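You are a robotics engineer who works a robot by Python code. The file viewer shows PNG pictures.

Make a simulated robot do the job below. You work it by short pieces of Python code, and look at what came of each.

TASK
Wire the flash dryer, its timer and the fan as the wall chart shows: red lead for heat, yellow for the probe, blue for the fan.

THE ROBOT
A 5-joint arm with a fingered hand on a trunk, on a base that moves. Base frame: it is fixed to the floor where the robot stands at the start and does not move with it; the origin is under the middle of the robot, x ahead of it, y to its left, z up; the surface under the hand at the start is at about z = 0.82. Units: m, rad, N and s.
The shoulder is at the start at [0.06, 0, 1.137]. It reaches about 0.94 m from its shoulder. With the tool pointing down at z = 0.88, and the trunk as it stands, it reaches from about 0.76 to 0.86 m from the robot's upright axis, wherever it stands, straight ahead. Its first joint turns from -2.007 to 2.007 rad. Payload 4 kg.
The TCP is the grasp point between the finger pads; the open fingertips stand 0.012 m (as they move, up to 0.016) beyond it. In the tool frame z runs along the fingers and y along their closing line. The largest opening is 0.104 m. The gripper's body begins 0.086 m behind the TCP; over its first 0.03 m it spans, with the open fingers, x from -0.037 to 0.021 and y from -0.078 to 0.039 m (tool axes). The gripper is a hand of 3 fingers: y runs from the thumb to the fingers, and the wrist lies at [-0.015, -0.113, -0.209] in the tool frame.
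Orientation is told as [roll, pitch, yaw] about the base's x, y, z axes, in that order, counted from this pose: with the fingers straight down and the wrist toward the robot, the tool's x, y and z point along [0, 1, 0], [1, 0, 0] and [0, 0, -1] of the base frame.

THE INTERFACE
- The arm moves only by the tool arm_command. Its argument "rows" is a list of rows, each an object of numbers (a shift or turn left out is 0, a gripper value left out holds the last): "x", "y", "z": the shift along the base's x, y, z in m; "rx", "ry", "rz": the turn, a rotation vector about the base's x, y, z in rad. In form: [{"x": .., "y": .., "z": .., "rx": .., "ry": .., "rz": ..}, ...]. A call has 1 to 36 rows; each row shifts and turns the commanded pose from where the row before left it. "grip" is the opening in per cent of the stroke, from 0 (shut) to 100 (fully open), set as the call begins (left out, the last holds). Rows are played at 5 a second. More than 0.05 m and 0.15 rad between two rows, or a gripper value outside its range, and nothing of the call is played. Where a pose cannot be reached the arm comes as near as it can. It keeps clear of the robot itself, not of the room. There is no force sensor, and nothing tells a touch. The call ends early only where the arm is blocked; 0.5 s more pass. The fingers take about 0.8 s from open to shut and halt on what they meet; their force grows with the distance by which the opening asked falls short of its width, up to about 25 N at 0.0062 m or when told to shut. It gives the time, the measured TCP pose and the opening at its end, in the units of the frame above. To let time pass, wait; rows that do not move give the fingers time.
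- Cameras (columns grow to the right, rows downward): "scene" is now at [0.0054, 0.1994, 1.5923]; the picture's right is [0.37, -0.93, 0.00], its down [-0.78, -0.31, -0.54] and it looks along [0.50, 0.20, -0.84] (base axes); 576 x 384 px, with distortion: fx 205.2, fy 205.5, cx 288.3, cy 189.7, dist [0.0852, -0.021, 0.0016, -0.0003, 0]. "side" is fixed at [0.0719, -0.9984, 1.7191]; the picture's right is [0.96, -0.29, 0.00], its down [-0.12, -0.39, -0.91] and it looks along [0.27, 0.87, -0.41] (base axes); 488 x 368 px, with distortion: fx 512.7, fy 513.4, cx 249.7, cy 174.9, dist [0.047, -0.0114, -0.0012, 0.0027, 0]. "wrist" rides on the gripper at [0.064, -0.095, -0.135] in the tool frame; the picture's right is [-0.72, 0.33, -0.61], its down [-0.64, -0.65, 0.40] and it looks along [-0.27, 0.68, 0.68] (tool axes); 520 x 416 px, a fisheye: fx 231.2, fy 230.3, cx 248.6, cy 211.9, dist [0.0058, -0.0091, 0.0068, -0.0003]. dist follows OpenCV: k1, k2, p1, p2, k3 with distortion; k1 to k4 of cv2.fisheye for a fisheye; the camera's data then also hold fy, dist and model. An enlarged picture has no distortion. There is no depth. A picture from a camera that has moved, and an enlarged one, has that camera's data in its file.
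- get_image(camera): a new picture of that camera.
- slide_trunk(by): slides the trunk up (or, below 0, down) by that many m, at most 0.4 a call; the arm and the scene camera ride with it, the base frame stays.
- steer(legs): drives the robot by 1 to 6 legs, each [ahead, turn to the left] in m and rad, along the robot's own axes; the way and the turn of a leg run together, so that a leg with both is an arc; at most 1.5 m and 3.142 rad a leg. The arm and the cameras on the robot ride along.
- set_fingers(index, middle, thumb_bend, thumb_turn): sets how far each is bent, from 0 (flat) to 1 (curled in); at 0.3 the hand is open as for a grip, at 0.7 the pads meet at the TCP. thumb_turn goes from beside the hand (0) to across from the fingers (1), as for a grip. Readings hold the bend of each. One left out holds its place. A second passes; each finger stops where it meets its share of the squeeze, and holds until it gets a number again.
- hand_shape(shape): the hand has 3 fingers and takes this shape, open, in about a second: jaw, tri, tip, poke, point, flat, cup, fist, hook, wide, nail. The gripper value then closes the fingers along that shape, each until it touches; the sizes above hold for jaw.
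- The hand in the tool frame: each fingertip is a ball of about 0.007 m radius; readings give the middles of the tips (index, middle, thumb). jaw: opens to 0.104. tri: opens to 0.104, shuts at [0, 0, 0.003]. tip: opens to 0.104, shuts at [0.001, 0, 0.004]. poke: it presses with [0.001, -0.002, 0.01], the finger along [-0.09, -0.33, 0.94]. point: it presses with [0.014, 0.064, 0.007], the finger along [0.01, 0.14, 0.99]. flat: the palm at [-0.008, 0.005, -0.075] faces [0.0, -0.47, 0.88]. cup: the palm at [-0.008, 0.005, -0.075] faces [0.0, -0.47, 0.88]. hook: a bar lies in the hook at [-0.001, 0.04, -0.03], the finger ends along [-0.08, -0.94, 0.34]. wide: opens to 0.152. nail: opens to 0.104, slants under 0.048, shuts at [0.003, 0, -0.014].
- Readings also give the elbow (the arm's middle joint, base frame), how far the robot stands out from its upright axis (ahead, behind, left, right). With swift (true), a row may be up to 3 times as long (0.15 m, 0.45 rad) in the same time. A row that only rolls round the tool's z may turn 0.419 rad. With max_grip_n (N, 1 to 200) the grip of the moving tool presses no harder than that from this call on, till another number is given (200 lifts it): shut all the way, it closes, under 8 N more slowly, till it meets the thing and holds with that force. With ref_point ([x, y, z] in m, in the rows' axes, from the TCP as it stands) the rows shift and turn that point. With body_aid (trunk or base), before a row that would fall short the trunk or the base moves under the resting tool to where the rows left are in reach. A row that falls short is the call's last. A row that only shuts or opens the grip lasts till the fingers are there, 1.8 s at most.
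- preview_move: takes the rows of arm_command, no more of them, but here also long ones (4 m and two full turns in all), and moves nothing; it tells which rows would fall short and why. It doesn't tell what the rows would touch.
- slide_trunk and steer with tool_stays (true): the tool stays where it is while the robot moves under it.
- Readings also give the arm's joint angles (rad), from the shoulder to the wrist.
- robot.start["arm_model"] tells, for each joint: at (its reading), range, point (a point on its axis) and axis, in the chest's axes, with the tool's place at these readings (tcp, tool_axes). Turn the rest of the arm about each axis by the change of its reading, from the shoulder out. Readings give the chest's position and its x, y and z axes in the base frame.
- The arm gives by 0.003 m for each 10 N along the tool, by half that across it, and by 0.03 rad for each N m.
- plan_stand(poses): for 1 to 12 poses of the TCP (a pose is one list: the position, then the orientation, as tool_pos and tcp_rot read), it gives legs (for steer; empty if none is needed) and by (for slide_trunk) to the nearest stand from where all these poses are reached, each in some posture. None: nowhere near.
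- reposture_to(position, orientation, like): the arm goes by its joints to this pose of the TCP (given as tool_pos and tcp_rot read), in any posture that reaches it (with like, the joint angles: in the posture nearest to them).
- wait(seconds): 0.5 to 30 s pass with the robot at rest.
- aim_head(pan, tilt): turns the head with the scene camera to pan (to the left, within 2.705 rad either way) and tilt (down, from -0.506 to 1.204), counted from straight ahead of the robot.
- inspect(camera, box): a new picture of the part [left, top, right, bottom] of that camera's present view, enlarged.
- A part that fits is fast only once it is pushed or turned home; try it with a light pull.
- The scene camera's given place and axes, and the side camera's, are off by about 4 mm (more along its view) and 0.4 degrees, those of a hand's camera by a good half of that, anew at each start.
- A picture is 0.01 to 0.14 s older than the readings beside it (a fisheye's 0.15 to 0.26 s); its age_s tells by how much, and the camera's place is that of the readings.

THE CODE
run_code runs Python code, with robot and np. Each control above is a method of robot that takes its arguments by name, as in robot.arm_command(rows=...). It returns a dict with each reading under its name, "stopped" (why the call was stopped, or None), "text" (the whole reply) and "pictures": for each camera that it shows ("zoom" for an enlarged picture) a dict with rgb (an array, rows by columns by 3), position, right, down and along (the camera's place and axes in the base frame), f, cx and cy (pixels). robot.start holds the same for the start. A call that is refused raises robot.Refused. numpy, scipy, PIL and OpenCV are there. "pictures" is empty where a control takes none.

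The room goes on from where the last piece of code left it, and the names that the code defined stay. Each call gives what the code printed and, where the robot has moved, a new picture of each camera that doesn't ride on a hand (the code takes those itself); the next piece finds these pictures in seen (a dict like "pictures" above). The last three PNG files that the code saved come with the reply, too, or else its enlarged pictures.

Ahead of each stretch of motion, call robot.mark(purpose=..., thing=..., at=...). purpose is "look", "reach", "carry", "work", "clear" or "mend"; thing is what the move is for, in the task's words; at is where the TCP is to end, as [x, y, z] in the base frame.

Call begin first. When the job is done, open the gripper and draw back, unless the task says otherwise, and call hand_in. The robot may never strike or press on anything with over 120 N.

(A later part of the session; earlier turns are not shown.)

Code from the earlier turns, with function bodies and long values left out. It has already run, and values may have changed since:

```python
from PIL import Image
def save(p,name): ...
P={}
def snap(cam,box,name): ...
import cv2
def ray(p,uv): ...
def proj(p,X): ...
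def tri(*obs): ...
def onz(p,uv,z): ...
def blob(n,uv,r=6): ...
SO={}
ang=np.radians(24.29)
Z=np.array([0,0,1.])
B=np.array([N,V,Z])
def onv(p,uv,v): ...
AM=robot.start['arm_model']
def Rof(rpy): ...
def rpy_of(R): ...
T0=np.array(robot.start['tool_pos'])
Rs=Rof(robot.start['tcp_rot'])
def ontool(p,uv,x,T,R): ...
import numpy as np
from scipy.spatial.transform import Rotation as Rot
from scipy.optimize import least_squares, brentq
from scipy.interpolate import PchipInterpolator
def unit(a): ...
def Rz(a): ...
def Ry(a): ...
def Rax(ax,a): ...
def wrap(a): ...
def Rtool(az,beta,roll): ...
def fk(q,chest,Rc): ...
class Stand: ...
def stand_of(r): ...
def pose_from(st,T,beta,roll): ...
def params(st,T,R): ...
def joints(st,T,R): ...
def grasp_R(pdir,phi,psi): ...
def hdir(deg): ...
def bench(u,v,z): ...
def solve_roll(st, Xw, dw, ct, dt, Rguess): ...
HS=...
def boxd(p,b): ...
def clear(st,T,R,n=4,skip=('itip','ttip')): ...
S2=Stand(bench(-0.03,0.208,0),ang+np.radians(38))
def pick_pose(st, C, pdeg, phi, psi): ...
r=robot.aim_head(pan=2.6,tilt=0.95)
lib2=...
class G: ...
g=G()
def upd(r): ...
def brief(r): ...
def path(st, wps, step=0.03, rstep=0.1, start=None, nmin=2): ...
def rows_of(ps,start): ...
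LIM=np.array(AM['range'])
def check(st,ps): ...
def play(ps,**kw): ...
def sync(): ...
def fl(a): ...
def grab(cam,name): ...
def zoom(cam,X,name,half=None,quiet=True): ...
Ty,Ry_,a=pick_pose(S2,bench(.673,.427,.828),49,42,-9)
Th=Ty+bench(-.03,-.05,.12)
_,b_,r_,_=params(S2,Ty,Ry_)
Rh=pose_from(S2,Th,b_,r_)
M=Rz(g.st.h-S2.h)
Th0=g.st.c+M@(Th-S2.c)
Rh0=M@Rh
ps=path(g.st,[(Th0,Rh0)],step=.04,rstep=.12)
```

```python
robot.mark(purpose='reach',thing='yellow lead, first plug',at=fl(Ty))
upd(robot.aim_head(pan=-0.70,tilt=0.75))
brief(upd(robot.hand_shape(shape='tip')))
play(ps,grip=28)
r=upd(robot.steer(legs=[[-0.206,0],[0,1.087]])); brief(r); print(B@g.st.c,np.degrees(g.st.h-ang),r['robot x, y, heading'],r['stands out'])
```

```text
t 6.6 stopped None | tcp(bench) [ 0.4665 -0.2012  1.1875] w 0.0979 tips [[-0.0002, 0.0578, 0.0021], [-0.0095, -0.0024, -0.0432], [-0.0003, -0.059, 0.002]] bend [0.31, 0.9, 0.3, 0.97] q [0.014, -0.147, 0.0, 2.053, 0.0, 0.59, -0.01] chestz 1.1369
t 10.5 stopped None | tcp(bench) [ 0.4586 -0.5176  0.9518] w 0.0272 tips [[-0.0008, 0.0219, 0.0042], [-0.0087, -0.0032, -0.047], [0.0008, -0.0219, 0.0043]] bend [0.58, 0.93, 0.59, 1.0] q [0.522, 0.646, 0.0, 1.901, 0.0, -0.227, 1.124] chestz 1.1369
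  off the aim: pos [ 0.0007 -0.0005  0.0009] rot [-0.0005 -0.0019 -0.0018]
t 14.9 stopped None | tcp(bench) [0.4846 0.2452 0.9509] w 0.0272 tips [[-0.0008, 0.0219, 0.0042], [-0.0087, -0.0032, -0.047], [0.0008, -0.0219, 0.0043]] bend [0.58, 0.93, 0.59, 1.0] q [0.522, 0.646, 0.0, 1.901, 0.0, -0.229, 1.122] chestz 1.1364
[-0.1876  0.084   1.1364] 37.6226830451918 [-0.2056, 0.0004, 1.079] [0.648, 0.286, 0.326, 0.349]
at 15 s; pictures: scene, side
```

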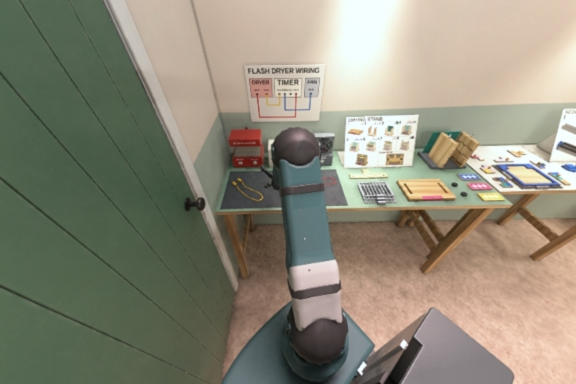

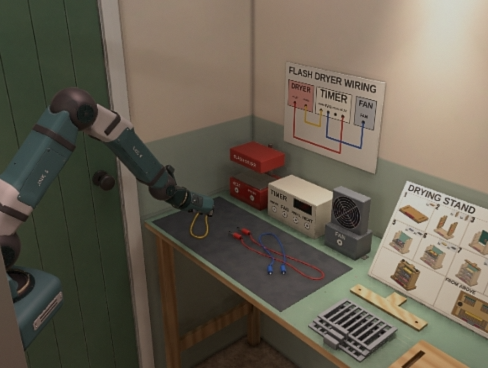

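```python
grab('wrist','w1'); zoom('wrist',bench(.67,.43,.83),'w1_y'); zoom('wrist',bench(.8,.39,.86),'w1_d'); zoom('wrist',bench(.8,.17,.86),'w1_t'); zoom('wrist',bench(.63,.21,.83),'w1_r')
zoom('side',g.T+bench(-.03,0,.03),'s_hand2')
r=upd(robot.steer(legs=[[0.2,0]])); brief(r); print(B@g.st.c,np.degrees(g.st.h-ang)); sync()
grab('wrist','w2'); zoom('wrist',bench(.67,.43,.83),'w2_y'); zoom('wrist',bench(.8,.39,.86),'w2_d',half=60)
```

```text
t 16.7 stopped None | tcp(bench) [0.6387 0.3639 0.952 ] w 0.0272 tips [[-0.0008, 0.0219, 0.0042], [-0.0087, -0.0032, -0.047], [0.0008, -0.0219, 0.0043]] bend [0.58, 0.93, 0.59, 1.0] q [0.522, 0.646, 0.0, 1.901, 0.0, -0.229, 1.124] chestz 1.1362
[-0.0329  0.2042  1.1362] 37.58426076818668
at 17 s; pictures: scene, side, w2.png, w2_y.png, w2_d.png
```

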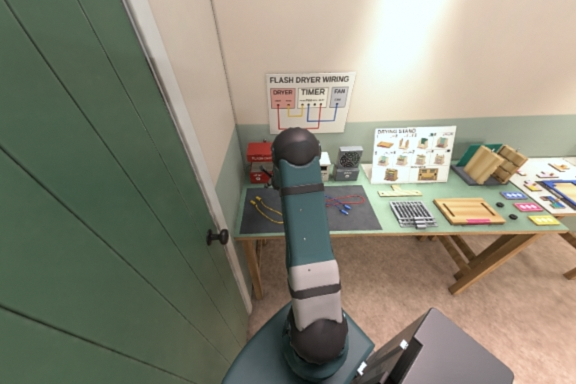

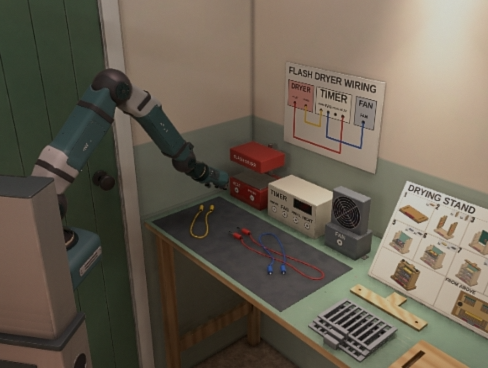

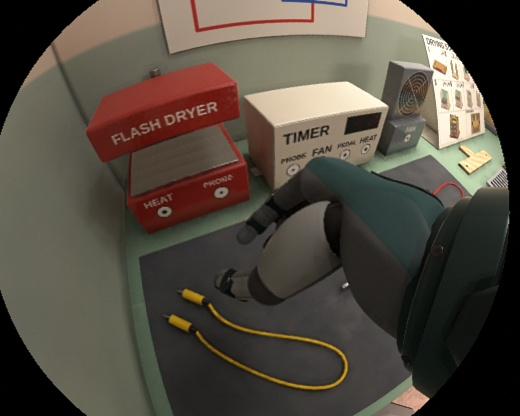

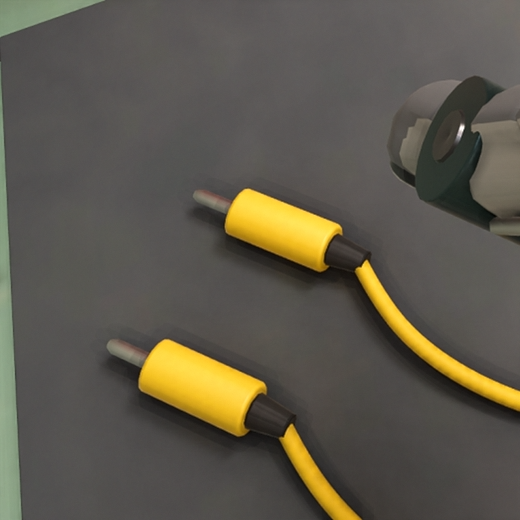

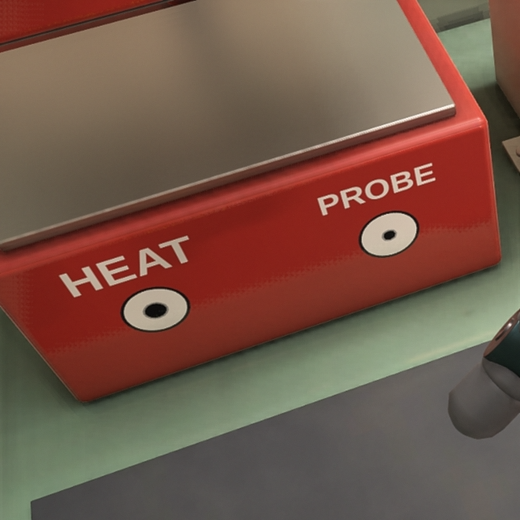

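```python
zoom('wrist',bench(.8,.15,.86),'w2_t',half=56); zoom('wrist',g.T,'w2_f',half=50); zoom('side',g.T,'s2_f')
```

```text
at 17 s; pictures: w2_t.png, w2_f.png, s2_f.png
```

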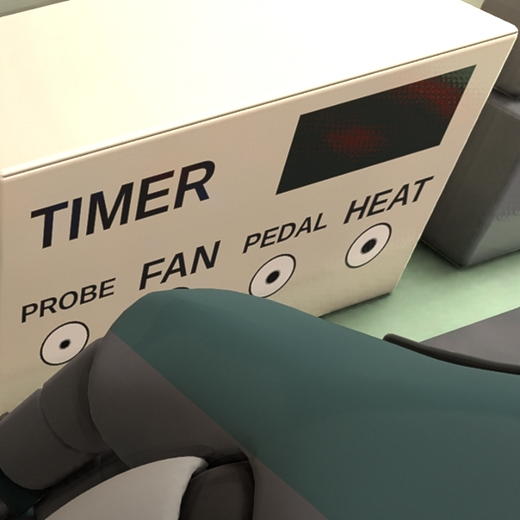

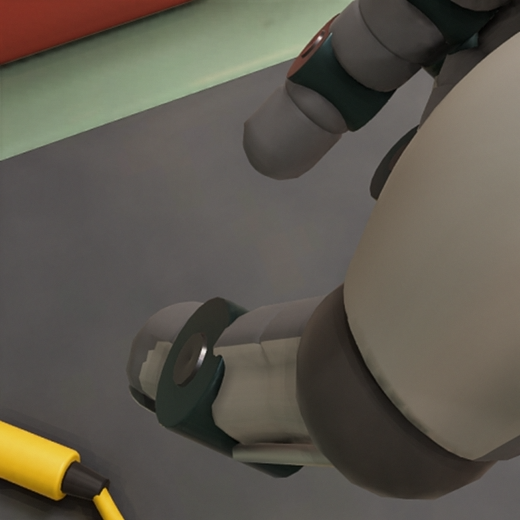

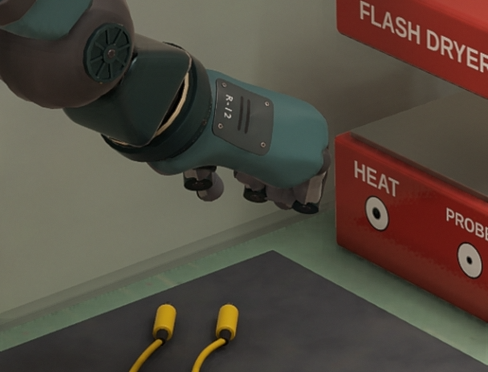

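View /workdir/runs/start0/w1_d.png

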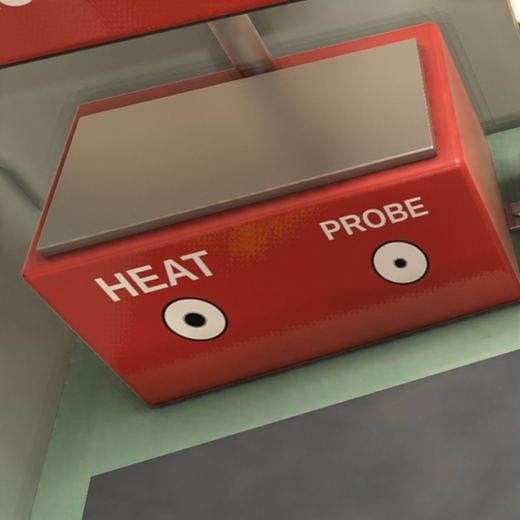

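View /workdir/runs/start0/w1_t.png

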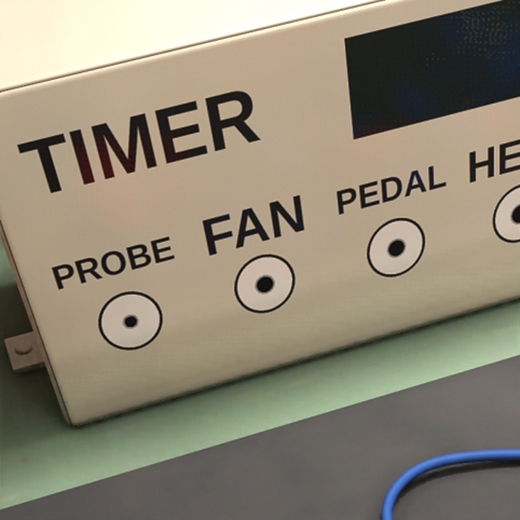

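View /workdir/runs/start0/w1_y.png

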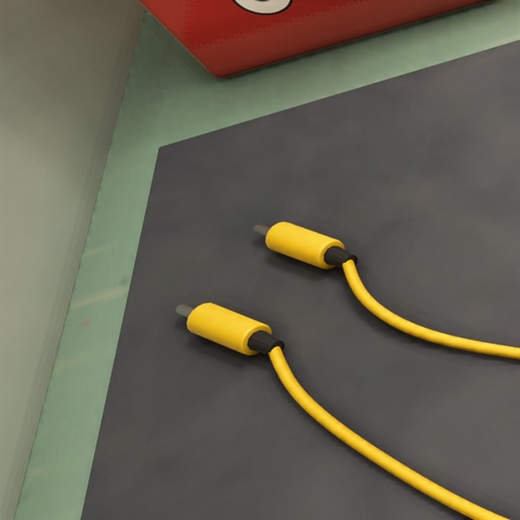

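View /workdir/runs/start0/s_hand2.png

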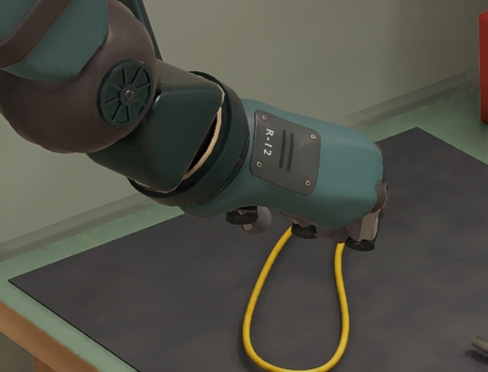

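```python
P['w_z0']['T'],P['w_z0']['R']=T0,Rs
for n in ('w_z0','w1_d','w2_d'):
    p=P[n];print(n,p['R'].T@(p['position']-p['T']),p['R'].T@p['along'],p['R'].T@p['right'],p['f'])
def dark(n,uv,r):
    gI=P[n]['rgb'].astype(float).mean(2)
    u,v=uv
    for _ in range(2):
        u0,v0=int(round(u)),int(round(v));w=gI[v0-r:v0+r+1,u0-r:u0+r+1];yy,xx=np.mgrid[-r:r+1,-r:r+1];ins=xx**2+yy**2<=r*r
        lo=np.percentile(w[ins],3);hi=np.percentile(w[ins],85);m=np.clip((hi-w)/(hi-lo)*1.6-0.3,0,1)*ins
        u,v=u0+(m*xx).sum()/m.sum(),v0+(m*yy).sum()/m.sum()
    return (u,v)
OBS=[]
for k,ob in SO.items():
    for n,uv in ob: OBS.append((k,n,uv,0.4))
for k,n,uv in [('tP','c_u2',(49,229)),('tF','c_u2',(115,227)),('tPed','c_u2',(181,225)),('tF','s_u2',(28,89)),('tPed','s_u2',(95,122))]: OBS.append((k,n,blob(n,uv),0.4))
for k,n,uv,r in [('dH','w1_d',(195,319),15),('dP','w1_d',(400,263),13),('tP','w1_t',(130,321),14),('tF','w1_t',(265,284),15),('tPed','w1_t',(396,247),15),
  ('dH','w2_d',(155,310),15),('dP','w2_d',(389,235),13),('tP','w2_t',(64,344),11),('tPed','w2_t',(272,276),12),('tH','w2_t',(368,245),12),
  ('tP','w_z0',(106,296),4),('tF','w_z0',(159,318),4),('tPed','w_z0',(204,338),4),('tH','w_z0',(243,354),4)]:
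    OBS.append((k,n,dark(n,uv,r),0.5))
OBS+= [('mat','c_l1',(73,35),1),('mat','s_l2',(297,40),1),('mat','w1_y',(159.5,147.5),1),('mat','w1_d',(90.5,477),1),('mat','w2_d',(30.5,501),1),('mat','w2_y',(0,37),1.5)]
def cam_of(n): return {'c':'scene','s':'side','w':'wrist'}[n[0]]
def view_of(n):
    p=P[n];return (cam_of(n),)+tuple(np.round(p['position'],3))
def corr(p,x):
    C=np.array([p['right'],p['down'],p['along']]).T;q=dict(p);q['position']=p['position']+C@x[:3];C=C@Rot.from_rotvec(x[3:]).as_matrix()
    q['right'],q['down'],q['along']=C.T;return q
TOOLOBS=[]   # (tool-frame point, picture, uv, sigma)
def bundle(verbose=True):
    global CAL,LM,VC
    lm=sorted({o[0] for o in OBS});vs=sorted({view_of(o[1]) for o in OBS if cam_of(o[1])!='side'});cams=['wrist','side','scene']
    x0=np.r_[np.zeros(18+6*len(vs)),np.concatenate([tri(*[(o[1],o[2]) for o in OBS if o[0]==k])[0] for k in lm])]
    sg=np.r_[[.0025]*3,[.004]*3,[.004,.004,.008],[.007]*3,[.004,.004,.008],[.007]*3,np.tile([.0005]*3+[.0015]*3,len(vs))]
    def res(x,det=False):
        out=[];L=x[18+6*len(vs):].reshape(-1,3);cache={}
        def pic(n,own=True):
            if (n,own) not in cache:
                c=cams.index(cam_of(n));d=x[6*c:6*c+6].copy()
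                if own and c!=1 and view_of(n) in vs: i=vs.index(view_of(n));d=d+x[18+6*i:24+6*i]
                cache[(n,own)]=corr(P[n],d)
            return cache[(n,own)]
        for k,n,uv,s in OBS: out+=list((proj(pic(n),L[lm.index(k)])-uv)/s)
        for c,n,uv,s in TOOLOBS: out+=list((proj(pic(n,False),P[n]['T']+P[n]['R']@np.array(c))-uv)/s)
        zs=[L[lm.index(k)][2] for k in ('dH','dP','tP','tF','tPed','tH','fF')];out+=list((np.array(zs)-np.mean(zs))/.0002)
        return np.r_[out,x[:len(sg)]/sg]
    s=least_squares(res,x0,x_scale=1e-3);x=s.x;sd=np.sqrt(np.diag(np.linalg.inv(s.jac.T@s.jac)))
    CAL={c:x[6*i:6*i+6] for i,c in enumerate(cams)};LM={k:x[18+6*len(vs)+3*i:21+6*len(vs)+3*i] for i,k in enumerate(lm)};VC={v:x[18+6*i:24+6*i] for i,v in enumerate(vs)}
    if verbose:
        print('rms',np.sqrt(np.mean(s.fun[:2*len(OBS)]**2)),'max',np.abs(s.fun[:2*len(OBS)]).max(),'tool',s.fun[2*len(OBS):2*len(OBS)+2*len(TOOLOBS)])
        for i,c in enumerate(cams): print(c,CAL[c],sd[6*i:6*i+6])
        for i,k in enumerate(lm): print(k,B@LM[k],sd[18+6*len(vs)+3*i:21+6*len(vs)+3*i])
        for v in vs: print(v[0],VC[v])
def C(n,own=True): return corr(P[n],CAL[cam_of(n)]+(VC.get(view_of(n),0) if own else 0))
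bundle()
tips=np.array(g.r['fingertips'])
for n in ('w2_f','s2_f','s_hand2'):
    print(n,[proj(P[n],P[n]['T']+P[n]['R']@t).round(1) for t in tips],[proj(C(n),P[n]['T']+P[n]['R']@t).round(1) for t in tips])
```

```text
w_z0 [ 0.0641 -0.0945 -0.1355] [-0.2684  0.6845  0.6777] [-0.7192  0.3257 -0.6138] 213.9
w1_d [ 0.0643 -0.0941 -0.1367] [-0.2687  0.6852  0.6769] [-0.7199  0.324  -0.6138] 900.5
w2_d [ 0.0651 -0.0947 -0.1355] [-0.2701  0.6864  0.6752] [-0.7184  0.3234 -0.616 ] 891.0
rms 0.3118675968611747 max 0.9987098916049035 tool []
wrist [ 0.0014  0.001   0.0012 -0.0018  0.0009  0.0018] [0.0018 0.0021 0.0023 0.0029 0.0017 0.002 ]
side [ 0.0009 -0.0001 -0.0021  0.0012 -0.0017  0.    ] [0.0037 0.0037 0.0056 0.0021 0.0021 0.0029]
scene [-0.0003  0.0011 -0.0068 -0.0025 -0.0001 -0.002 ] [0.0031 0.0035 0.0028 0.0039 0.0034 0.0026]
dH [0.7961 0.4363 0.8608] [0.0025 0.0023 0.0026]
dP [0.796  0.3462 0.8608] [0.0024 0.002  0.0026]
fF [ 0.7961 -0.074   0.8608] [0.0025 0.0017 0.0026]
mat [0.7613 0.5011 0.8217] [0.0025 0.0026 0.0028]
tF [0.7961 0.1733 0.8609] [0.0024 0.0017 0.0026]
tH [0.7961 0.0662 0.8608] [0.0024 0.0016 0.0026]
tP [0.7961 0.2262 0.8609] [0.0024 0.0017 0.0026]
tPed [0.7961 0.1193 0.8608] [0.0024 0.0016 0.0026]
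scene [-0.      0.     -0.     -0.0001 -0.     -0.0001]
wrist [-0.0005  0.0002  0.     -0.0002 -0.0011 -0.0015]
wrist [ 0.0005 -0.0001  0.     -0.0002  0.0009  0.001 ]
wrist [ 0.0001 -0.0001  0.      0.0001  0.0003  0.0008]
w2_f [array([294.6, 150.9]), array([518.4, 201.9]), array([188.4, 364.1])] [array([282. , 144.3]), array([503.9, 193.5]), array([173.5, 358.6])]
s2_f [array([279.8, 194.3]), array([242.9, 167.5]), array([205.5, 182.5])] [array([283.7, 198.2]), array([246.9, 171.5]), array([209.5, 186.5])]
s_hand2 [array([335.1, 228. ]), array([291.4, 203.4]), array([252.8, 215.3])] [array([339.1, 231.7]), array([295.4, 207.2]), array([256.9, 219.1])]
at 17 s; pictures: none, as the robot has not moved
```

```python
TOOLOBS+=[(tips[0],'w2_f',(281,143),3),(tips[2],'w2_f',(172,356),4),(tips[2],'s2_f',(210,187),1.5),(tips[2],'s_hand2',(257,219),1.5)]
bundle(False)
lib3=r'''
from scipy import ndimage as ndi
from skimage_free import *
'''
lib3=r'''
from scipy import ndimage as ndi
def score(n,col):
    im=P[n]['rgb'].astype(float);r,gg,b=im[...,0],im[...,1],im[...,2]
    return {'y':np.minimum(r,gg)-b,'r':r-np.maximum(gg,b),'b':b-r}[col]
def outline(n,col,seed,open_px=0,th=None,clip=None):
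    s=ndi.gaussian_filter(score(n,col),0.6);u,v=map(int,seed)
    th=th or 0.35*np.median(s[v-3:v+4,u-3:u+4])
    m=(s>th)
    if open_px: m=cv2.morphologyEx(m.astype(np.uint8),cv2.MORPH_OPEN,cv2.getStructuringElement(cv2.MORPH_ELLIPSE,(open_px,open_px)))>0
    lab,_=ndi.label(m);m=lab==lab[v,u]
    big=cv2.resize(np.where(ndi.binary_dilation(m,iterations=2),s,0).astype(np.float32),None,fx=4,fy=4,interpolation=cv2.INTER_CUBIC)>th
    cs,_=cv2.findContours(big.astype(np.uint8),cv2.RETR_EXTERNAL,cv2.CHAIN_APPROX_NONE)
    c=max(cs,key=len)[:,0,:].astype(float);c=(c+0.5)/4-0.5
    return c[::max(1,len(c)//120)]
def rays(p,uv):
    uv=np.array(uv,float);d=p['along']+np.outer((uv[:,0]-p['cx'])/p['f'],p['right'])+np.outer((uv[:,1]-p['cy'])/p['f'],p['down'])
    return p['position'],d/np.linalg.norm(d,axis=1)[:,None]
def sd_cyl(X,c,d,r,a0,a1,e):
    Y=X-c;a=Y@d;rho=np.linalg.norm(Y-a[...,None]*d,axis=-1);q1=rho-r+e;q2=np.abs(a-(a0+a1)/2)-(a1-a0)/2+e
    return np.minimum(np.maximum(q1,q2),0)+np.hypot(np.maximum(q1,0),np.maximum(q2,0))-e
def graze(o,D,c,d,r,a0,a1,e):
    t0=(c+d*(a0+a1)/2-o)@D.T;lo=t0-.04;hi=t0+.04
    for _ in range(34):
        m1=lo+(hi-lo)*.382;m2=lo+(hi-lo)*.618
        f1=sd_cyl(o+m1[:,None]*D,c,d,r,a0,a1,e);f2=sd_cyl(o+m2[:,None]*D,c,d,r,a0,a1,e)
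        k=f1<f2;hi=np.where(k,m2,hi);lo=np.where(k,lo,m1)
    return sd_cyl(o+((lo+hi)/2)[:,None]*D,c,d,r,a0,a1,e)
def dirv(a,e): return hdir(a)*np.cos(np.radians(e))+Z*np.sin(np.radians(e))
def draw_plug(n,c,d,dim,pts=None,name=None,extra=(),scale=2,p=None):
    p=p or C(n);im=cv2.resize(P[n]['rgb'].copy(),None,fx=scale,fy=scale,interpolation=cv2.INTER_CUBIC)
    e1=unit(np.cross(d,Z));e2=np.cross(d,e1);S=lambda x:np.round((np.array(x)+.5)*scale-.5).astype(np.int32)
    rb,lb,rp,lp=dim
    for r,a0,a1,e in ((rb,-lb/2,lb/2,.0015),(rp,lb/2,lb/2+lp,min(rp*.5,.0015))):
        Q=[proj(p,c+d*a+rr*(np.cos(t)*e1+np.sin(t)*e2)) for t in np.linspace(0,6.283,40) for a,rr in ((a0,r-e),(a0+.3*e,r-.3*e),(a0+e,r),(a1-e,r),(a1-.3*e,r-.3*e),(a1,r-e))]
        cv2.polylines(im,[cv2.convexHull(S(Q))],True,(0,255,0),1)
    if pts is not None:
        for q in pts: cv2.circle(im,tuple(int(x) for x in S(q)),1,(255,0,255),-1)
    for X in extra: cv2.drawMarker(im,tuple(int(x) for x in S(proj(p,X))),(0,255,255),cv2.MARKER_CROSS,12,1)
    Image.fromarray(im).save((name or 'ov_'+n)+'.png')
'''
open('lib3.py','w').write(lib3);exec(lib3)
def fit_lying(obs,c0,a0,dim=None,zfix=None):
    # obs: list of (picture, outline points)
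    RR=[rays(C(n),pts) for n,pts in obs]
    def un(x): return x[:3],dirv(x[3],x[4]),(x[5],x[6])
    def res(x):
        c,d,(rb,lb)=un(x)
        out=[graze(o,D,c,d,rb,-lb/2,lb/2,.0015)/.0002 for o,D in RR]
        pr=[x[4]/1.0]+([(rb-dim[0])/2e-5,(lb-dim[1])/5e-5] if dim else [])+([(c[2]-zfix)/1e-4] if zfix else [])
        return np.r_[np.concatenate(out),pr]
    s=least_squares(res,np.r_[c0,a0,0,.007,.028],loss='soft_l1',x_scale=[1e-3]*3+[1,1,1e-3,1e-3],diff_step=None)
    print('fit',B@s.x[:3],s.x[3:],'med res mm',np.median(np.abs(s.fun))*.2);return s.x
oy1=[(n,outline(n,'y',sd,7 if n[0]=='w' else 5)) for n,sd in [('w2_y',(280,228)),('w1_y',(300,243))]]
oy2=[(n,outline(n,'y',sd,7 if n[0]=='w' else 5)) for n,sd in [('w2_y',(198,385)),('w1_y',(222,326))]]
xy1=fit_lying(oy1,bench(.673,.427,.828),49);xy2=fit_lying(oy2,bench(.645,.454,.828),49)
draw_plug('w2_y',xy1[:3],dirv(*xy1[3:5]),(xy1[5],xy1[6],.002,.012),oy1[0][1]);draw_plug('w1_y',xy2[:3],dirv(*xy2[3:5]),(xy2[5],xy2[6],.002,.012),oy2[1][1])
print({k:B@v for k,v in LM.items()})
```

```text
fit [0.6682 0.4288 0.8302] [47.5353 -3.063   0.006   0.0271] med res mm 0.07871931255097782
fit [0.6395 0.4546 0.83  ] [48.0979 -2.4263  0.0059  0.0271] med res mm 0.0879284289740526
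{'dH': array([0.7952, 0.4356, 0.8614]), 'dP': array([0.7952, 0.3457, 0.8614]), 'fF': array([ 0.7955, -0.0743,  0.8613]), 'mat': array([0.7604, 0.5004, 0.8223]), 'tF': array([0.7954, 0.1728, 0.8614]), 'tH': array([0.7955, 0.0658, 0.8614]), 'tP': array([0.7953, 0.2258, 0.8614]), 'tPed': array([0.7954, 0.1189, 0.8614])}
at 17 s; pictures: ov_w2_y.png, ov_w1_y.png
```

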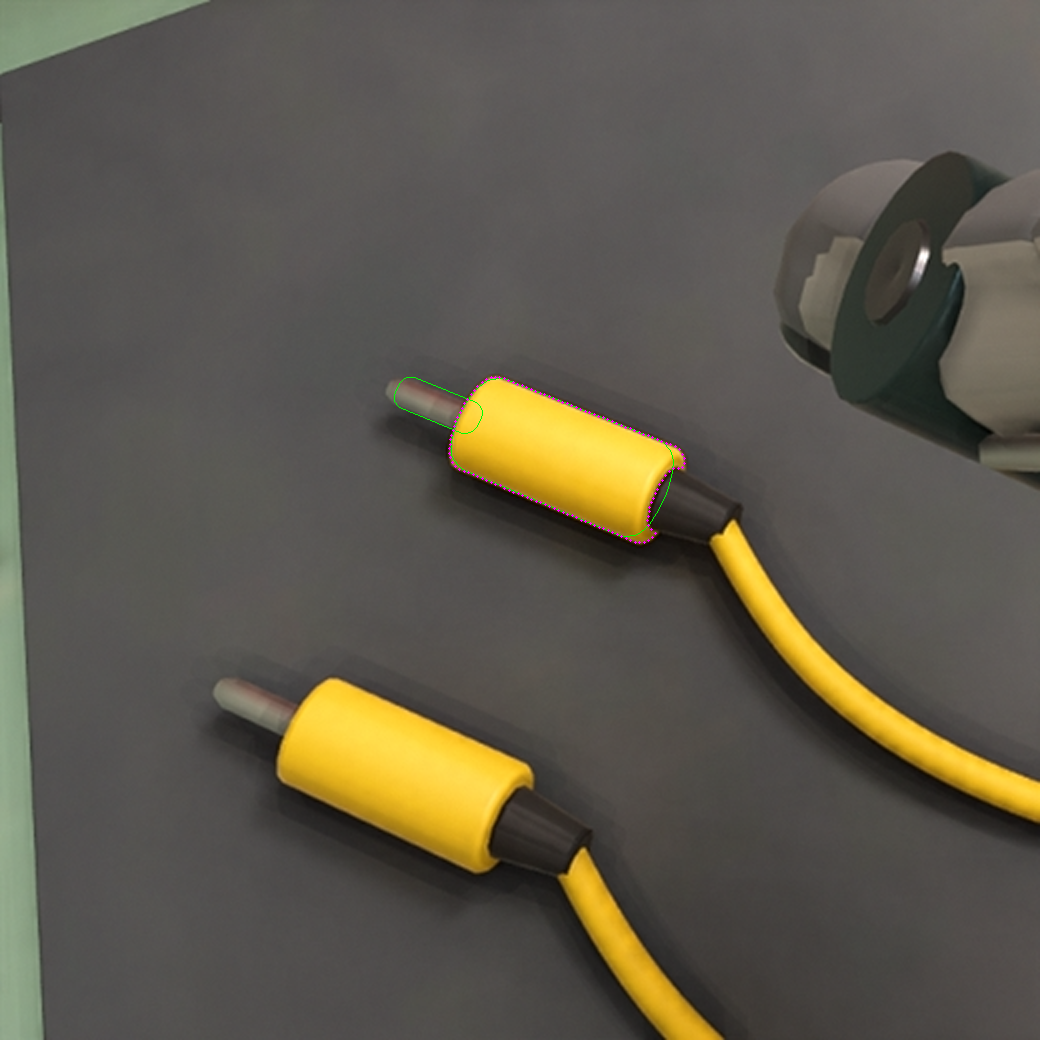

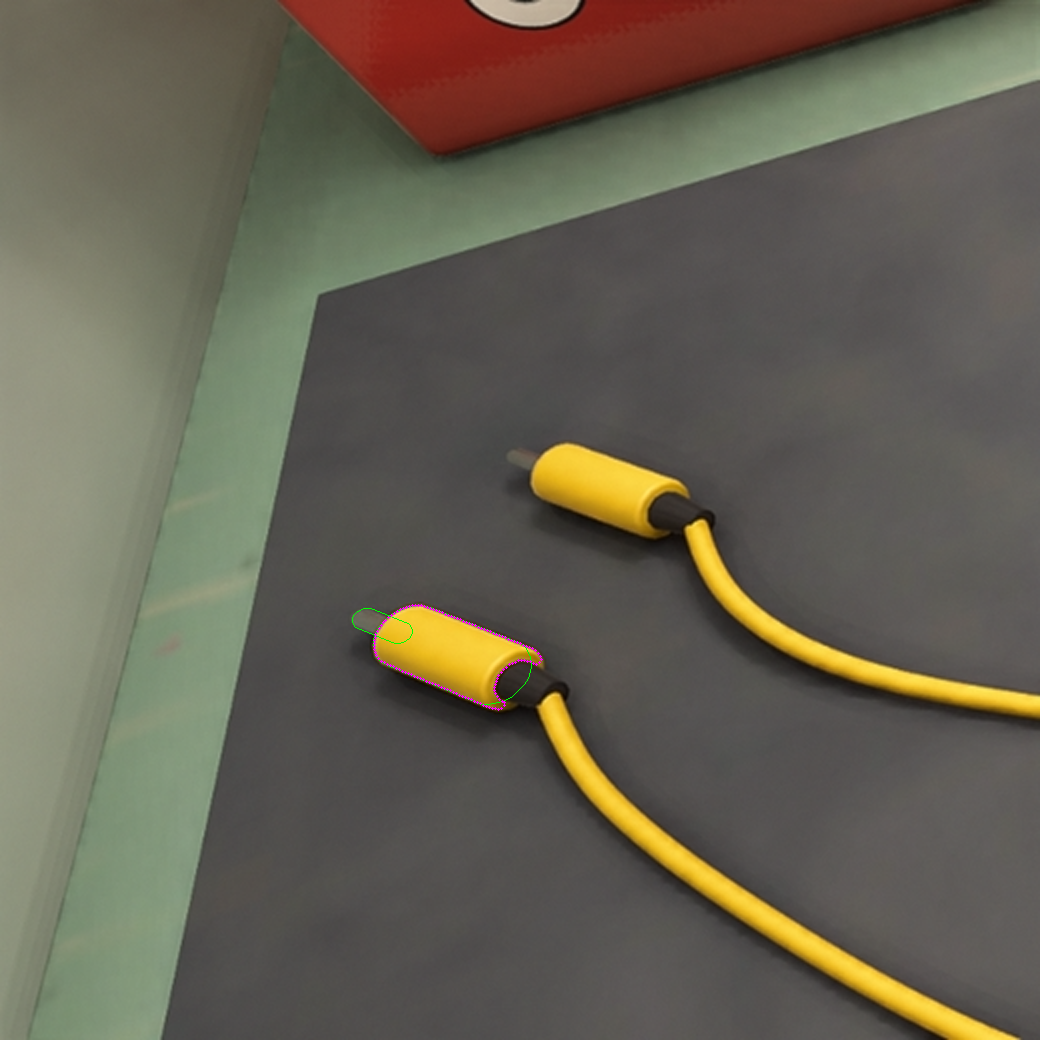

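```python
def hullpts(c,tol=0.7):
    h=cv2.convexHull(c.astype(np.float32))
    return np.array([q for q in c if abs(cv2.pointPolygonTest(h,(float(q[0]),float(q[1])),True))<tol])
oy1=[(n,hullpts(c)) for n,c in oy1];oy2=[(n,hullpts(c)) for n,c in oy2]
xy1=fit_lying(oy1,xy1[:3],48);xy2=fit_lying(oy2,xy2[:3],48)
for x,ob in ((xy1,oy1),(xy2,oy2)): fit_lying(ob[:1],x[:3],48,zfix=x[2])
draw_plug('w2_y',xy1[:3],dirv(*xy1[3:5]),(xy1[5],xy1[6],.002,.012),oy1[0][1])
for n in ('s_l2','c_l1'): print(n,proj(C(n),xy1[:3]),proj(C(n),xy2[:3]))
print(B@tri((C('s_l2'),(251,110)),(C('c_l1'),(146,117)))[0],B@tri((C('s_l2'),(189,110)),(C('c_l1'),(107,148)))[0])
for phi,psi in ((40,-8),(42,-9),(45,-8),(45,-10)):
    for x in (xy1,xy2):
        T,R,a=pick_pose(g.st,x[:3],48,phi,psi);print(phi,psi,round(a,1))
```

```text
fit [0.6677 0.4282 0.8301] [47.6262 -2.844   0.006   0.029 ] med res mm 0.06259049719610683
fit [0.6389 0.454  0.8297] [48.1966 -1.4395  0.0059  0.0289] med res mm 0.07233420018267801
fit [0.6677 0.4283 0.8301] [48.3532  0.5502  0.006   0.0286] med res mm 0.02042774539031799
fit [0.6389 0.4541 0.8297] [48.3787  0.5163  0.006   0.0286] med res mm 0.019085570597762898
s_l2 [250.4891 111.0487] [188.3304 111.3536]
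c_l1 [146.0145 117.0614] [107.7672 148.62  ]
[0.6677 0.428  0.8308] [0.6396 0.4545 0.8301]
40 -8 57.4
40 -8 60.1
42 -9 55.7
42 -9 58.4
45 -8 55.0
45 -8 57.7
45 -10 53.7
45 -10 56.5
at 17 s; pictures: ov_w2_y.png
```

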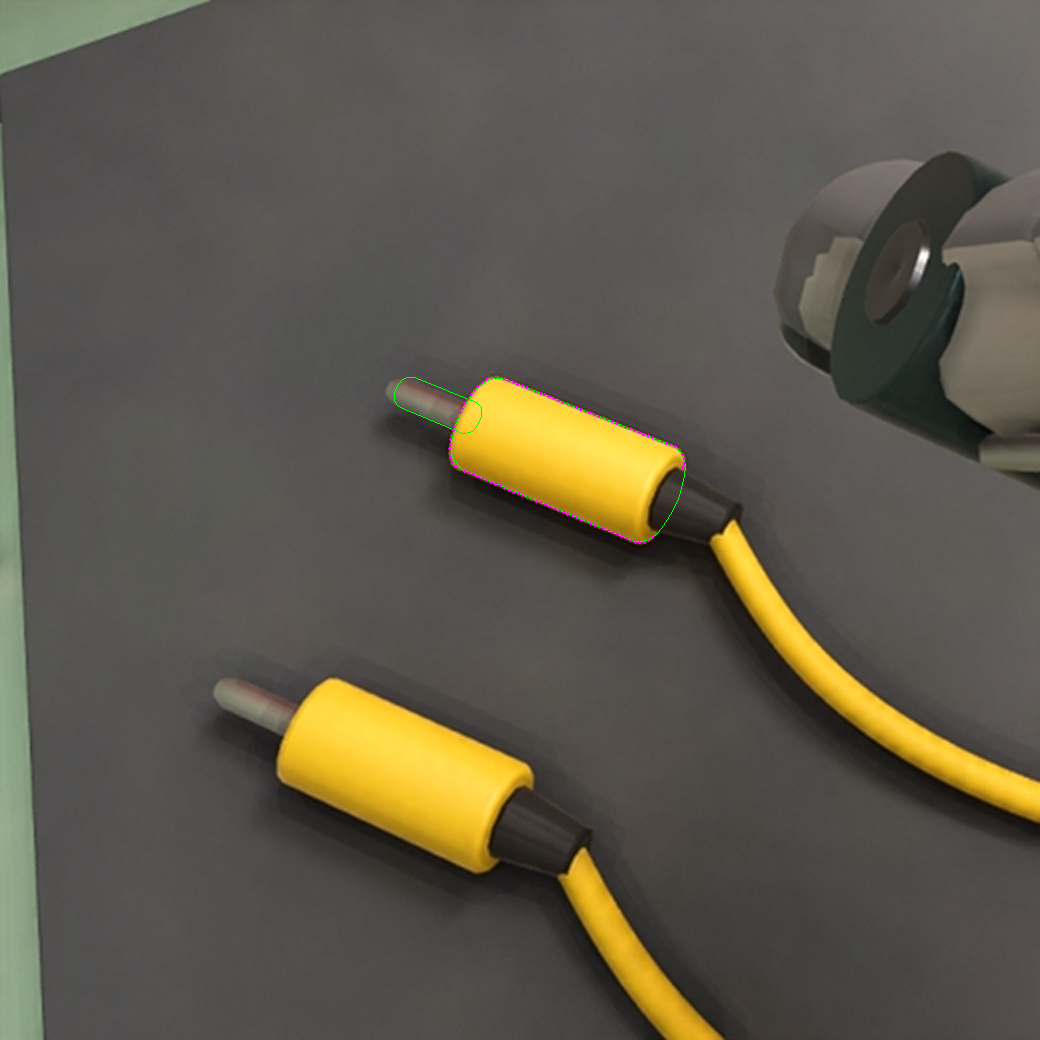

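```python
DIM={'y':(.006,.0286,.002,.0132)}
CT=np.array([0,0,0.0042])
HS.update({'mPIP':((-.016,.028,-.04),.012),'mtip':((-.009,-.003,-.046),.008),'mDIP':((-.012,.012,-.032),.010)})
def pick_pose(st,Cc,pdeg,phi,psi):
    def f(a): R=grasp_R(hdir(a),np.radians(phi),np.radians(psi));return params(st,Cc-R@CT,R)[3]
    aa=np.linspace(pdeg-80,pdeg+80,65);ff=[f(a) for a in aa]
    a=min([brentq(f,aa[i],aa[i+1]) for i in range(64) if ff[i]*ff[i+1]<=0],key=lambda a:abs(a-pdeg))
    R=grasp_R(hdir(a),np.radians(phi),np.radians(psi));return Cc-R@CT,R,a
def shifted(T,R,d,st=None):
    st=st or g.st;_,b,r_,_=params(st,T,R);return T+d,pose_from(st,T+d,b,r_)
Cg=xy1[:3]-0.002*hdir(48.4);Cg[2]=0.8320
Tg,Rg,a=pick_pose(g.st,Cg,48.4,44,-8);print(a,B@Tg)
ps=path(g.st,[shifted(Tg,Rg,bench(-.003,-.005,.055)),shifted(Tg,Rg,.018*Z)],step=.025);check(g.st,ps)
robot.mark(purpose='reach',thing='yellow lead, first plug',at=fl(Tg))
play(ps,grip=20)
zoom('wrist',xy1[:3],'w3_y',half=50);zoom('side',xy1[:3],'s3_y');zoom('scene',xy1[:3],'c3_y')
```

```text
55.40837578054248 [0.665  0.4241 0.835 ]
7 rows; least clearance (0.0329, 'iDIP', 'table') joint margins [1.4489 0.9839 0.6854 1.6354 1.8638]
t 18.6 stopped None | tcp(bench) [0.6645 0.4261 0.8532] w 0.022 tips [[0.0003, 0.0165, 0.0038], [-0.0087, -0.0032, -0.047], [0.0005, -0.0179, 0.0028]] bend [0.62, 0.93, 0.62, 1.0] q [0.436, 0.953, 0.0, 1.7, 0.0, -0.37, 1.14] chestz 1.1372
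  off the aim: pos [-0.0005  0.002   0.0002] rot [0.0016 0.0005 0.0017]
at 19 s; pictures: scene, side, w3_y.png, s3_y.png, c3_y.png
```

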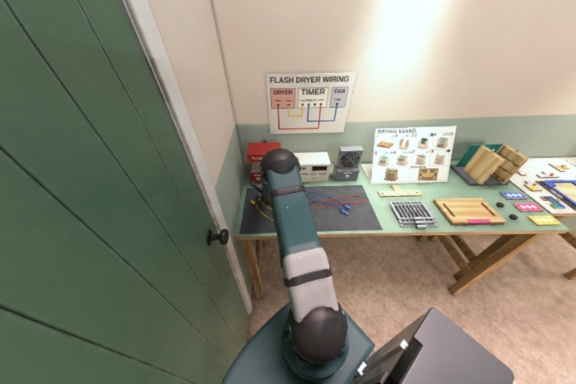

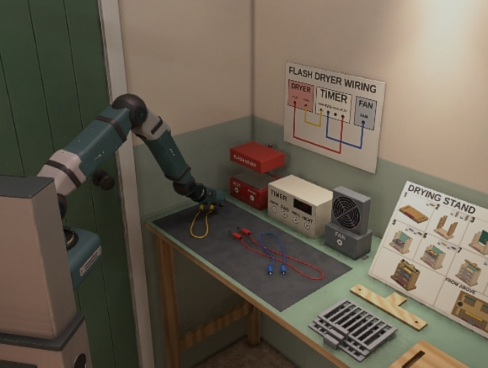

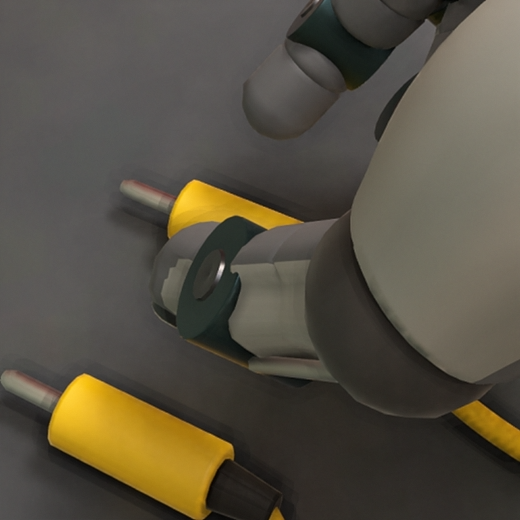

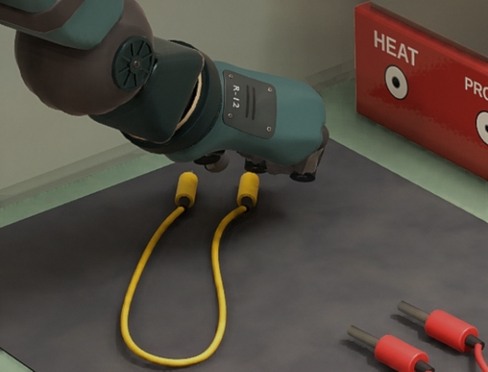

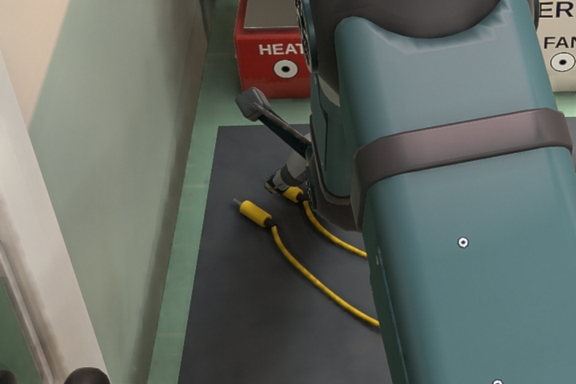

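```python
ms=[]
for n in ('w_z0','w1_d','w2_d','w3_y'):
    p=P[n];Cm=np.array([p['right'],p['down'],p['along']]).T;ms.append((p['R'].T@(p['position']-p['T']),p['R'].T@Cm));print(n,ms[-1][0],ms[-1][1][:,2])
MT=np.mean([m[0] for m in ms],0);MR=Rot.from_matrix([m[1] for m in ms]).mean().as_matrix()
def tool_by_cam(p):
    Cm=np.array([p['right'],p['down'],p['along']]).T;R=Cm@MR.T;return p['position']-R@MT,R
Tq,Rq=tool_by_cam(P['w3_y']);print('cam',B@Tq,'read',B@g.T,'cmd',B@g.Tc,'fk',B@fk(g.r['joint angles'],g.st.c,Rz(g.st.h))[0])
o=hullpts(outline('w3_y','y',(135,445),9));o=o[o[:,1]<515]
x=fit_lying([('w3_y',o)],xy2[:3],48,zfix=xy2[2]);x=fit_lying([('w3_y',o)],xy2[:3],48,dim=DIM['y']);x=fit_lying([('w3_y',o)]+oy2,xy2[:3],48)
draw_plug('w3_y',xy1[:3],hdir(48.4),DIM['y'],o,extra=[Tq+Rq@np.array(t) for t in g.r['fingertips']])
```

```text
w_z0 [ 0.0641 -0.0945 -0.1355] [-0.2684  0.6845  0.6777]
w1_d [ 0.0643 -0.0941 -0.1367] [-0.2687  0.6852  0.6769]
w2_d [ 0.0651 -0.0947 -0.1355] [-0.2701  0.6864  0.6752]
w3_y [ 0.0643 -0.0926 -0.1352] [-0.271   0.6838  0.6775]
cam [0.6654 0.4255 0.8524] read [0.6645 0.4261 0.8532] cmd [0.665  0.4241 0.853 ] fk [0.6658 0.4255 0.8533]
fit [0.6382 0.4538 0.8297] [48.5418  0.9349  0.0059  0.0283] med res mm 0.023268242715978292
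fit [0.6394 0.4544 0.8265] [48.6444  1.5901  0.006   0.0286] med res mm 0.03125534693663871
fit [0.6388 0.454  0.8296] [48.375   0.0394  0.006   0.0285] med res mm 0.1667129486875459
at 19 s; pictures: ov_w3_y.png
```

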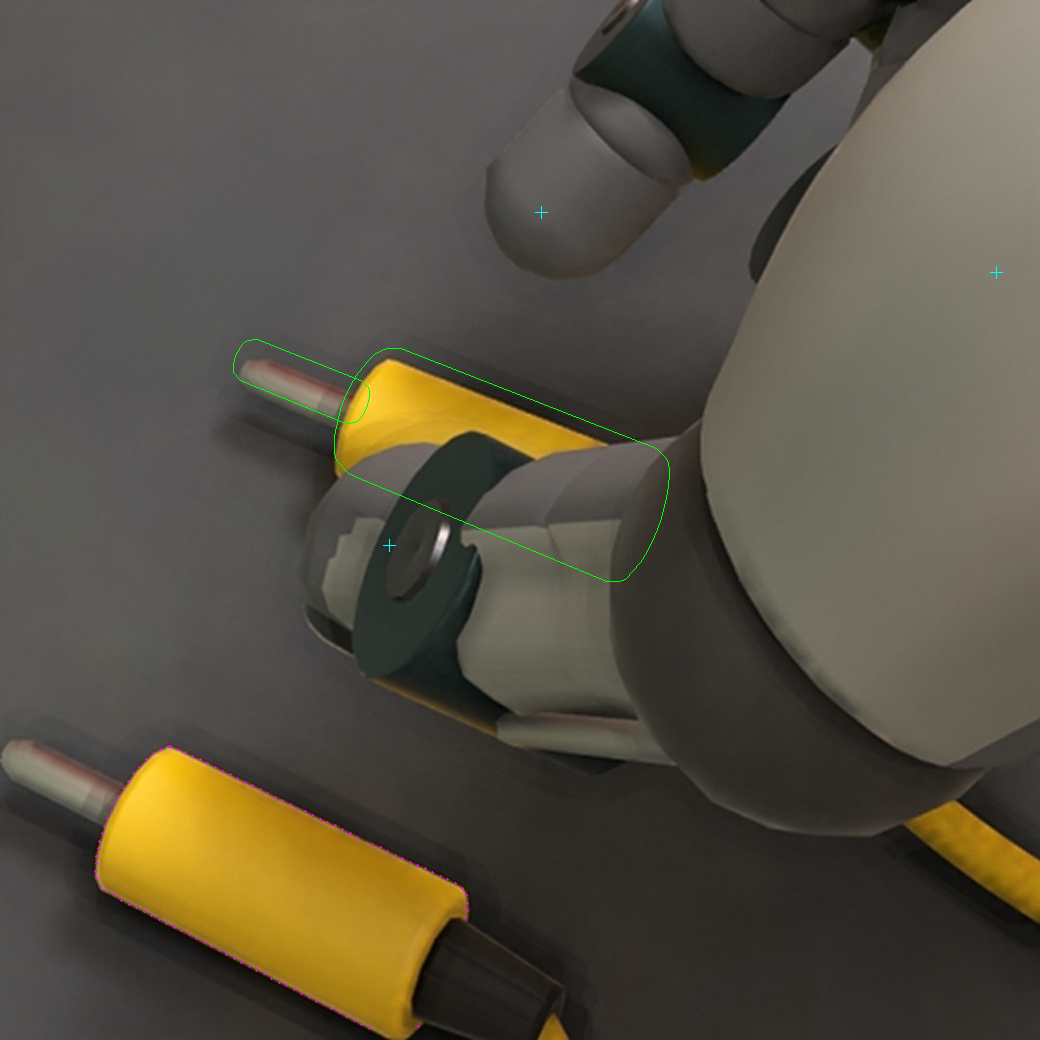

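```python
Tg2,Rg2=shifted(Tg,Rg,bench(-.0005,-.0007,-.0003))
play(path(g.st,[(Tg2,Rg2)],step=.008))
zoom('wrist',g.T,'w4_y',half=50)
r=upd(robot.arm_command(rows=[{}],grip=0,max_grip_n=7));brief(r)
zoom('wrist',g.T,'w5_y',half=50);zoom('side',g.T,'s5_y')
```

```text
t 19.4 stopped None | tcp(bench) [0.6649 0.4228 0.8354] w 0.0223 tips [[0.0003, 0.0165, 0.0038], [-0.0087, -0.0032, -0.047], [0.0005, -0.0179, 0.0028]] bend [0.62, 0.93, 0.62, 1.0] q [0.44, 0.997, 0.0, 1.682, 0.0, -0.396, 1.138] chestz 1.1372
  off the aim: pos [ 0.0003 -0.0006  0.0007] rot [ 0.0009 -0.0004  0.0004]
t 20.7 stopped None | tcp(bench) [0.6651 0.4231 0.8338] w 0.008 tips [[0.0012, 0.0099, 0.0036], [-0.0087, -0.0025, -0.05], [0.0002, -0.0105, 0.0026]] bend [0.67, 0.94, 0.67, 1.0] q [0.44, 0.997, 0.0, 1.684, 0.0, -0.396, 1.138] chestz 1.1371
at 21 s; pictures: scene, side, w4_y.png, w5_y.png, s5_y.png
```

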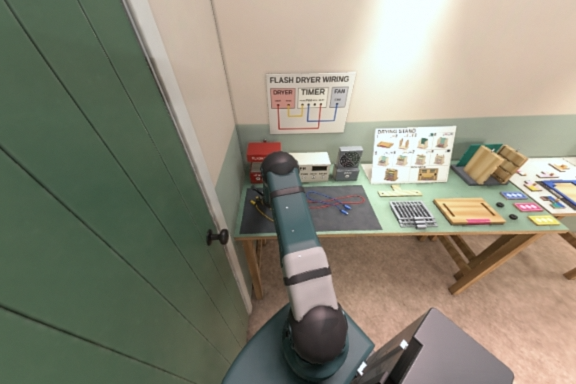

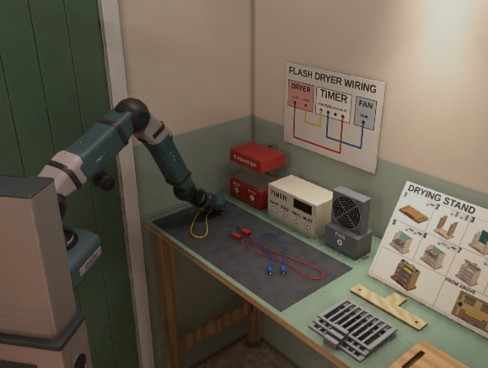

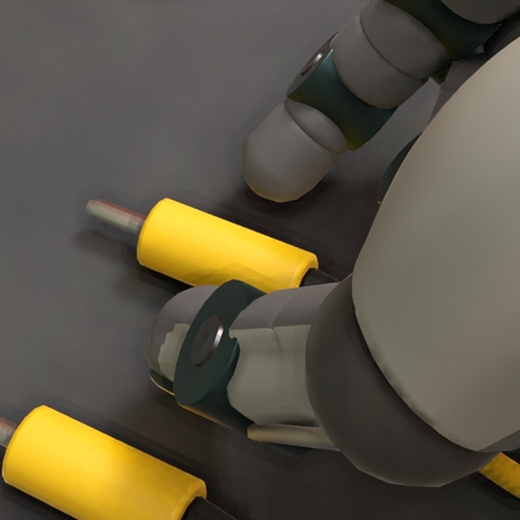

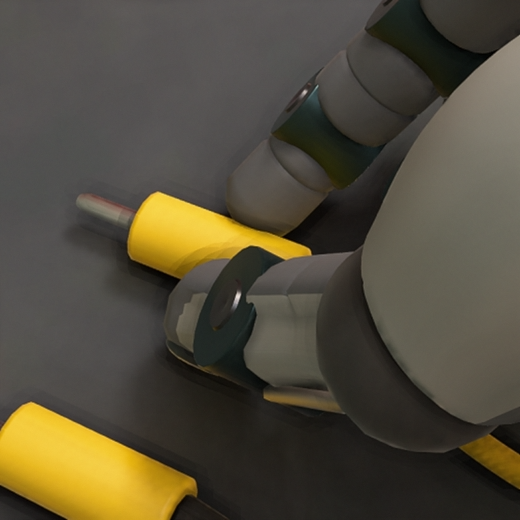

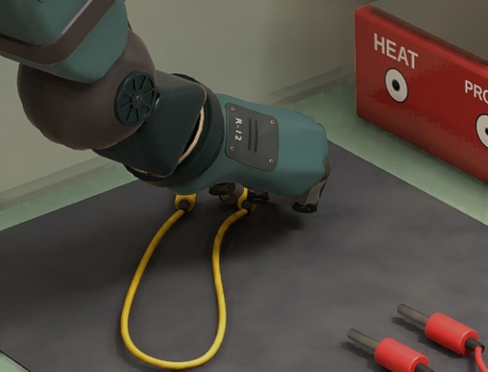

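```python
def toolcam(n):
    # camera of a wrist picture in the tool frame, corrected
    p=P[n];q=dict(p);q['position']=MT;q['right'],q['down'],q['along']=MR.T;return corr(q,CAL['wrist'])
def fit_hand(n,pts,dim,c0,d0,pin=None,tips=None,w=1.0):
    p=toolcam(n);o,D=rays(p,pts);e1=unit(np.cross(d0,[0,1,0]));e2=np.cross(d0,e1);rb,lb,rp,lp=dim
    if pin is not None: o2,D2=rays(p,pin)
    def un(x): return x[:3],unit(d0+x[3]*e1+x[4]*e2)
    def res(x):
        c,d=un(x);out=list(graze(o,D,c,d,rb,-lb/2,lb/2,.0012)/.0001*w)
        if pin is not None: out+=list(graze(o2,D2,c,d,rp,lb/2-.002,lb/2+lp,.0012)/.0001*w)
        out+=[x[3]/.15,x[4]/.15]
        if tips is not None:
            a,b=[np.linalg.norm(np.cross(np.array(t)-c,d)) for t in (tips[0],tips[2])];out.append((a-b)/.0002)
        return out
    s=least_squares(res,np.r_[c0,0,0],loss='soft_l1',x_scale=[1e-3]*3+[.02,.02]);c,d=un(s.x)
    print(n,'c',c,'d',d,'phi',np.degrees(np.arctan2(d[2],d[0])).round(1),'skew',np.degrees(np.arcsin(d[1])).round(1),'res mm',np.median(np.abs(s.fun)).round(2)*.1/w)
    return c,d
def keep(pts,polys):
    return np.array([q for q in pts if not any(cv2.pointPolygonTest(np.array(pl,np.float32),(float(q[0]),float(q[1])),False)>=0 for pl in polys)])
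d0=g.R.T@hdir(48.4)
o4=keep(hullpts(outline('w4_y','y',(215,240),7)),[[(180,280),(300,270),(322,265),(330,310),(180,310)]])
c4,d4=fit_hand('w4_y',o4,DIM['y'],CT,d0)
o5=keep(hullpts(outline('w5_y','y',(180,235),7)),[[(175,270),(250,240),(320,250),(330,310),(170,310)],[(222,205),(300,225),(300,245),(225,230)]])
c5,d5=fit_hand('w5_y',o5,DIM['y'],CT,d0)
tp=g.r['fingertips'];print([np.linalg.norm(np.cross(np.array(t)-c5,d5)) for t in (tp[0],tp[2])])
c5b,d5b=fit_hand('w5_y',o5,DIM['y'],CT,d0,tips=tp);print([np.linalg.norm(np.cross(np.array(t)-c5b,d5b)) for t in (tp[0],tp[2])])
for c in (c4,c5,c5b): print(B@(g.T+g.R@c), 'up offset',(g.R@(c-(np.array(tp[0])+tp[2])/2))[2])
draw_plug('w5_y',c5,d5,DIM['y'],o5,extra=[np.array(t) for t in tp],p=toolcam('w5_y'))
draw_plug('s5_y',g.T+g.R@c5,g.R@d5,DIM['y'],extra=[g.T+g.R@np.array(t) for t in tp],scale=3)
```

```text
w4_y c [-0.0038  0.0031  0.0132] d [0.766  0.0901 0.6365] phi 39.7 skew 5.2 res mm 0.019000000000000003
w5_y c [-0.0004  0.0028  0.0125] d [0.7685 0.0798 0.6349] phi 39.6 skew 4.6 res mm 0.013000000000000001
[np.float64(0.010828937024725267), np.float64(0.015026500438601443)]
w5_y c [0.0004 0.0014 0.0104] d [0.7284 0.1207 0.6744] phi 42.8 skew 6.9 res mm 0.047
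[np.float64(0.010532680111851865), np.float64(0.012462009044553825)]
[0.6699 0.4276 0.8213] up offset -0.010767537075522032
[0.6711 0.4292 0.8243] up offset -0.007839940375734988
[0.6697 0.4291 0.8264] up offset -0.005667620730932484
at 21 s; pictures: ov_w5_y.png, ov_s5_y.png
```

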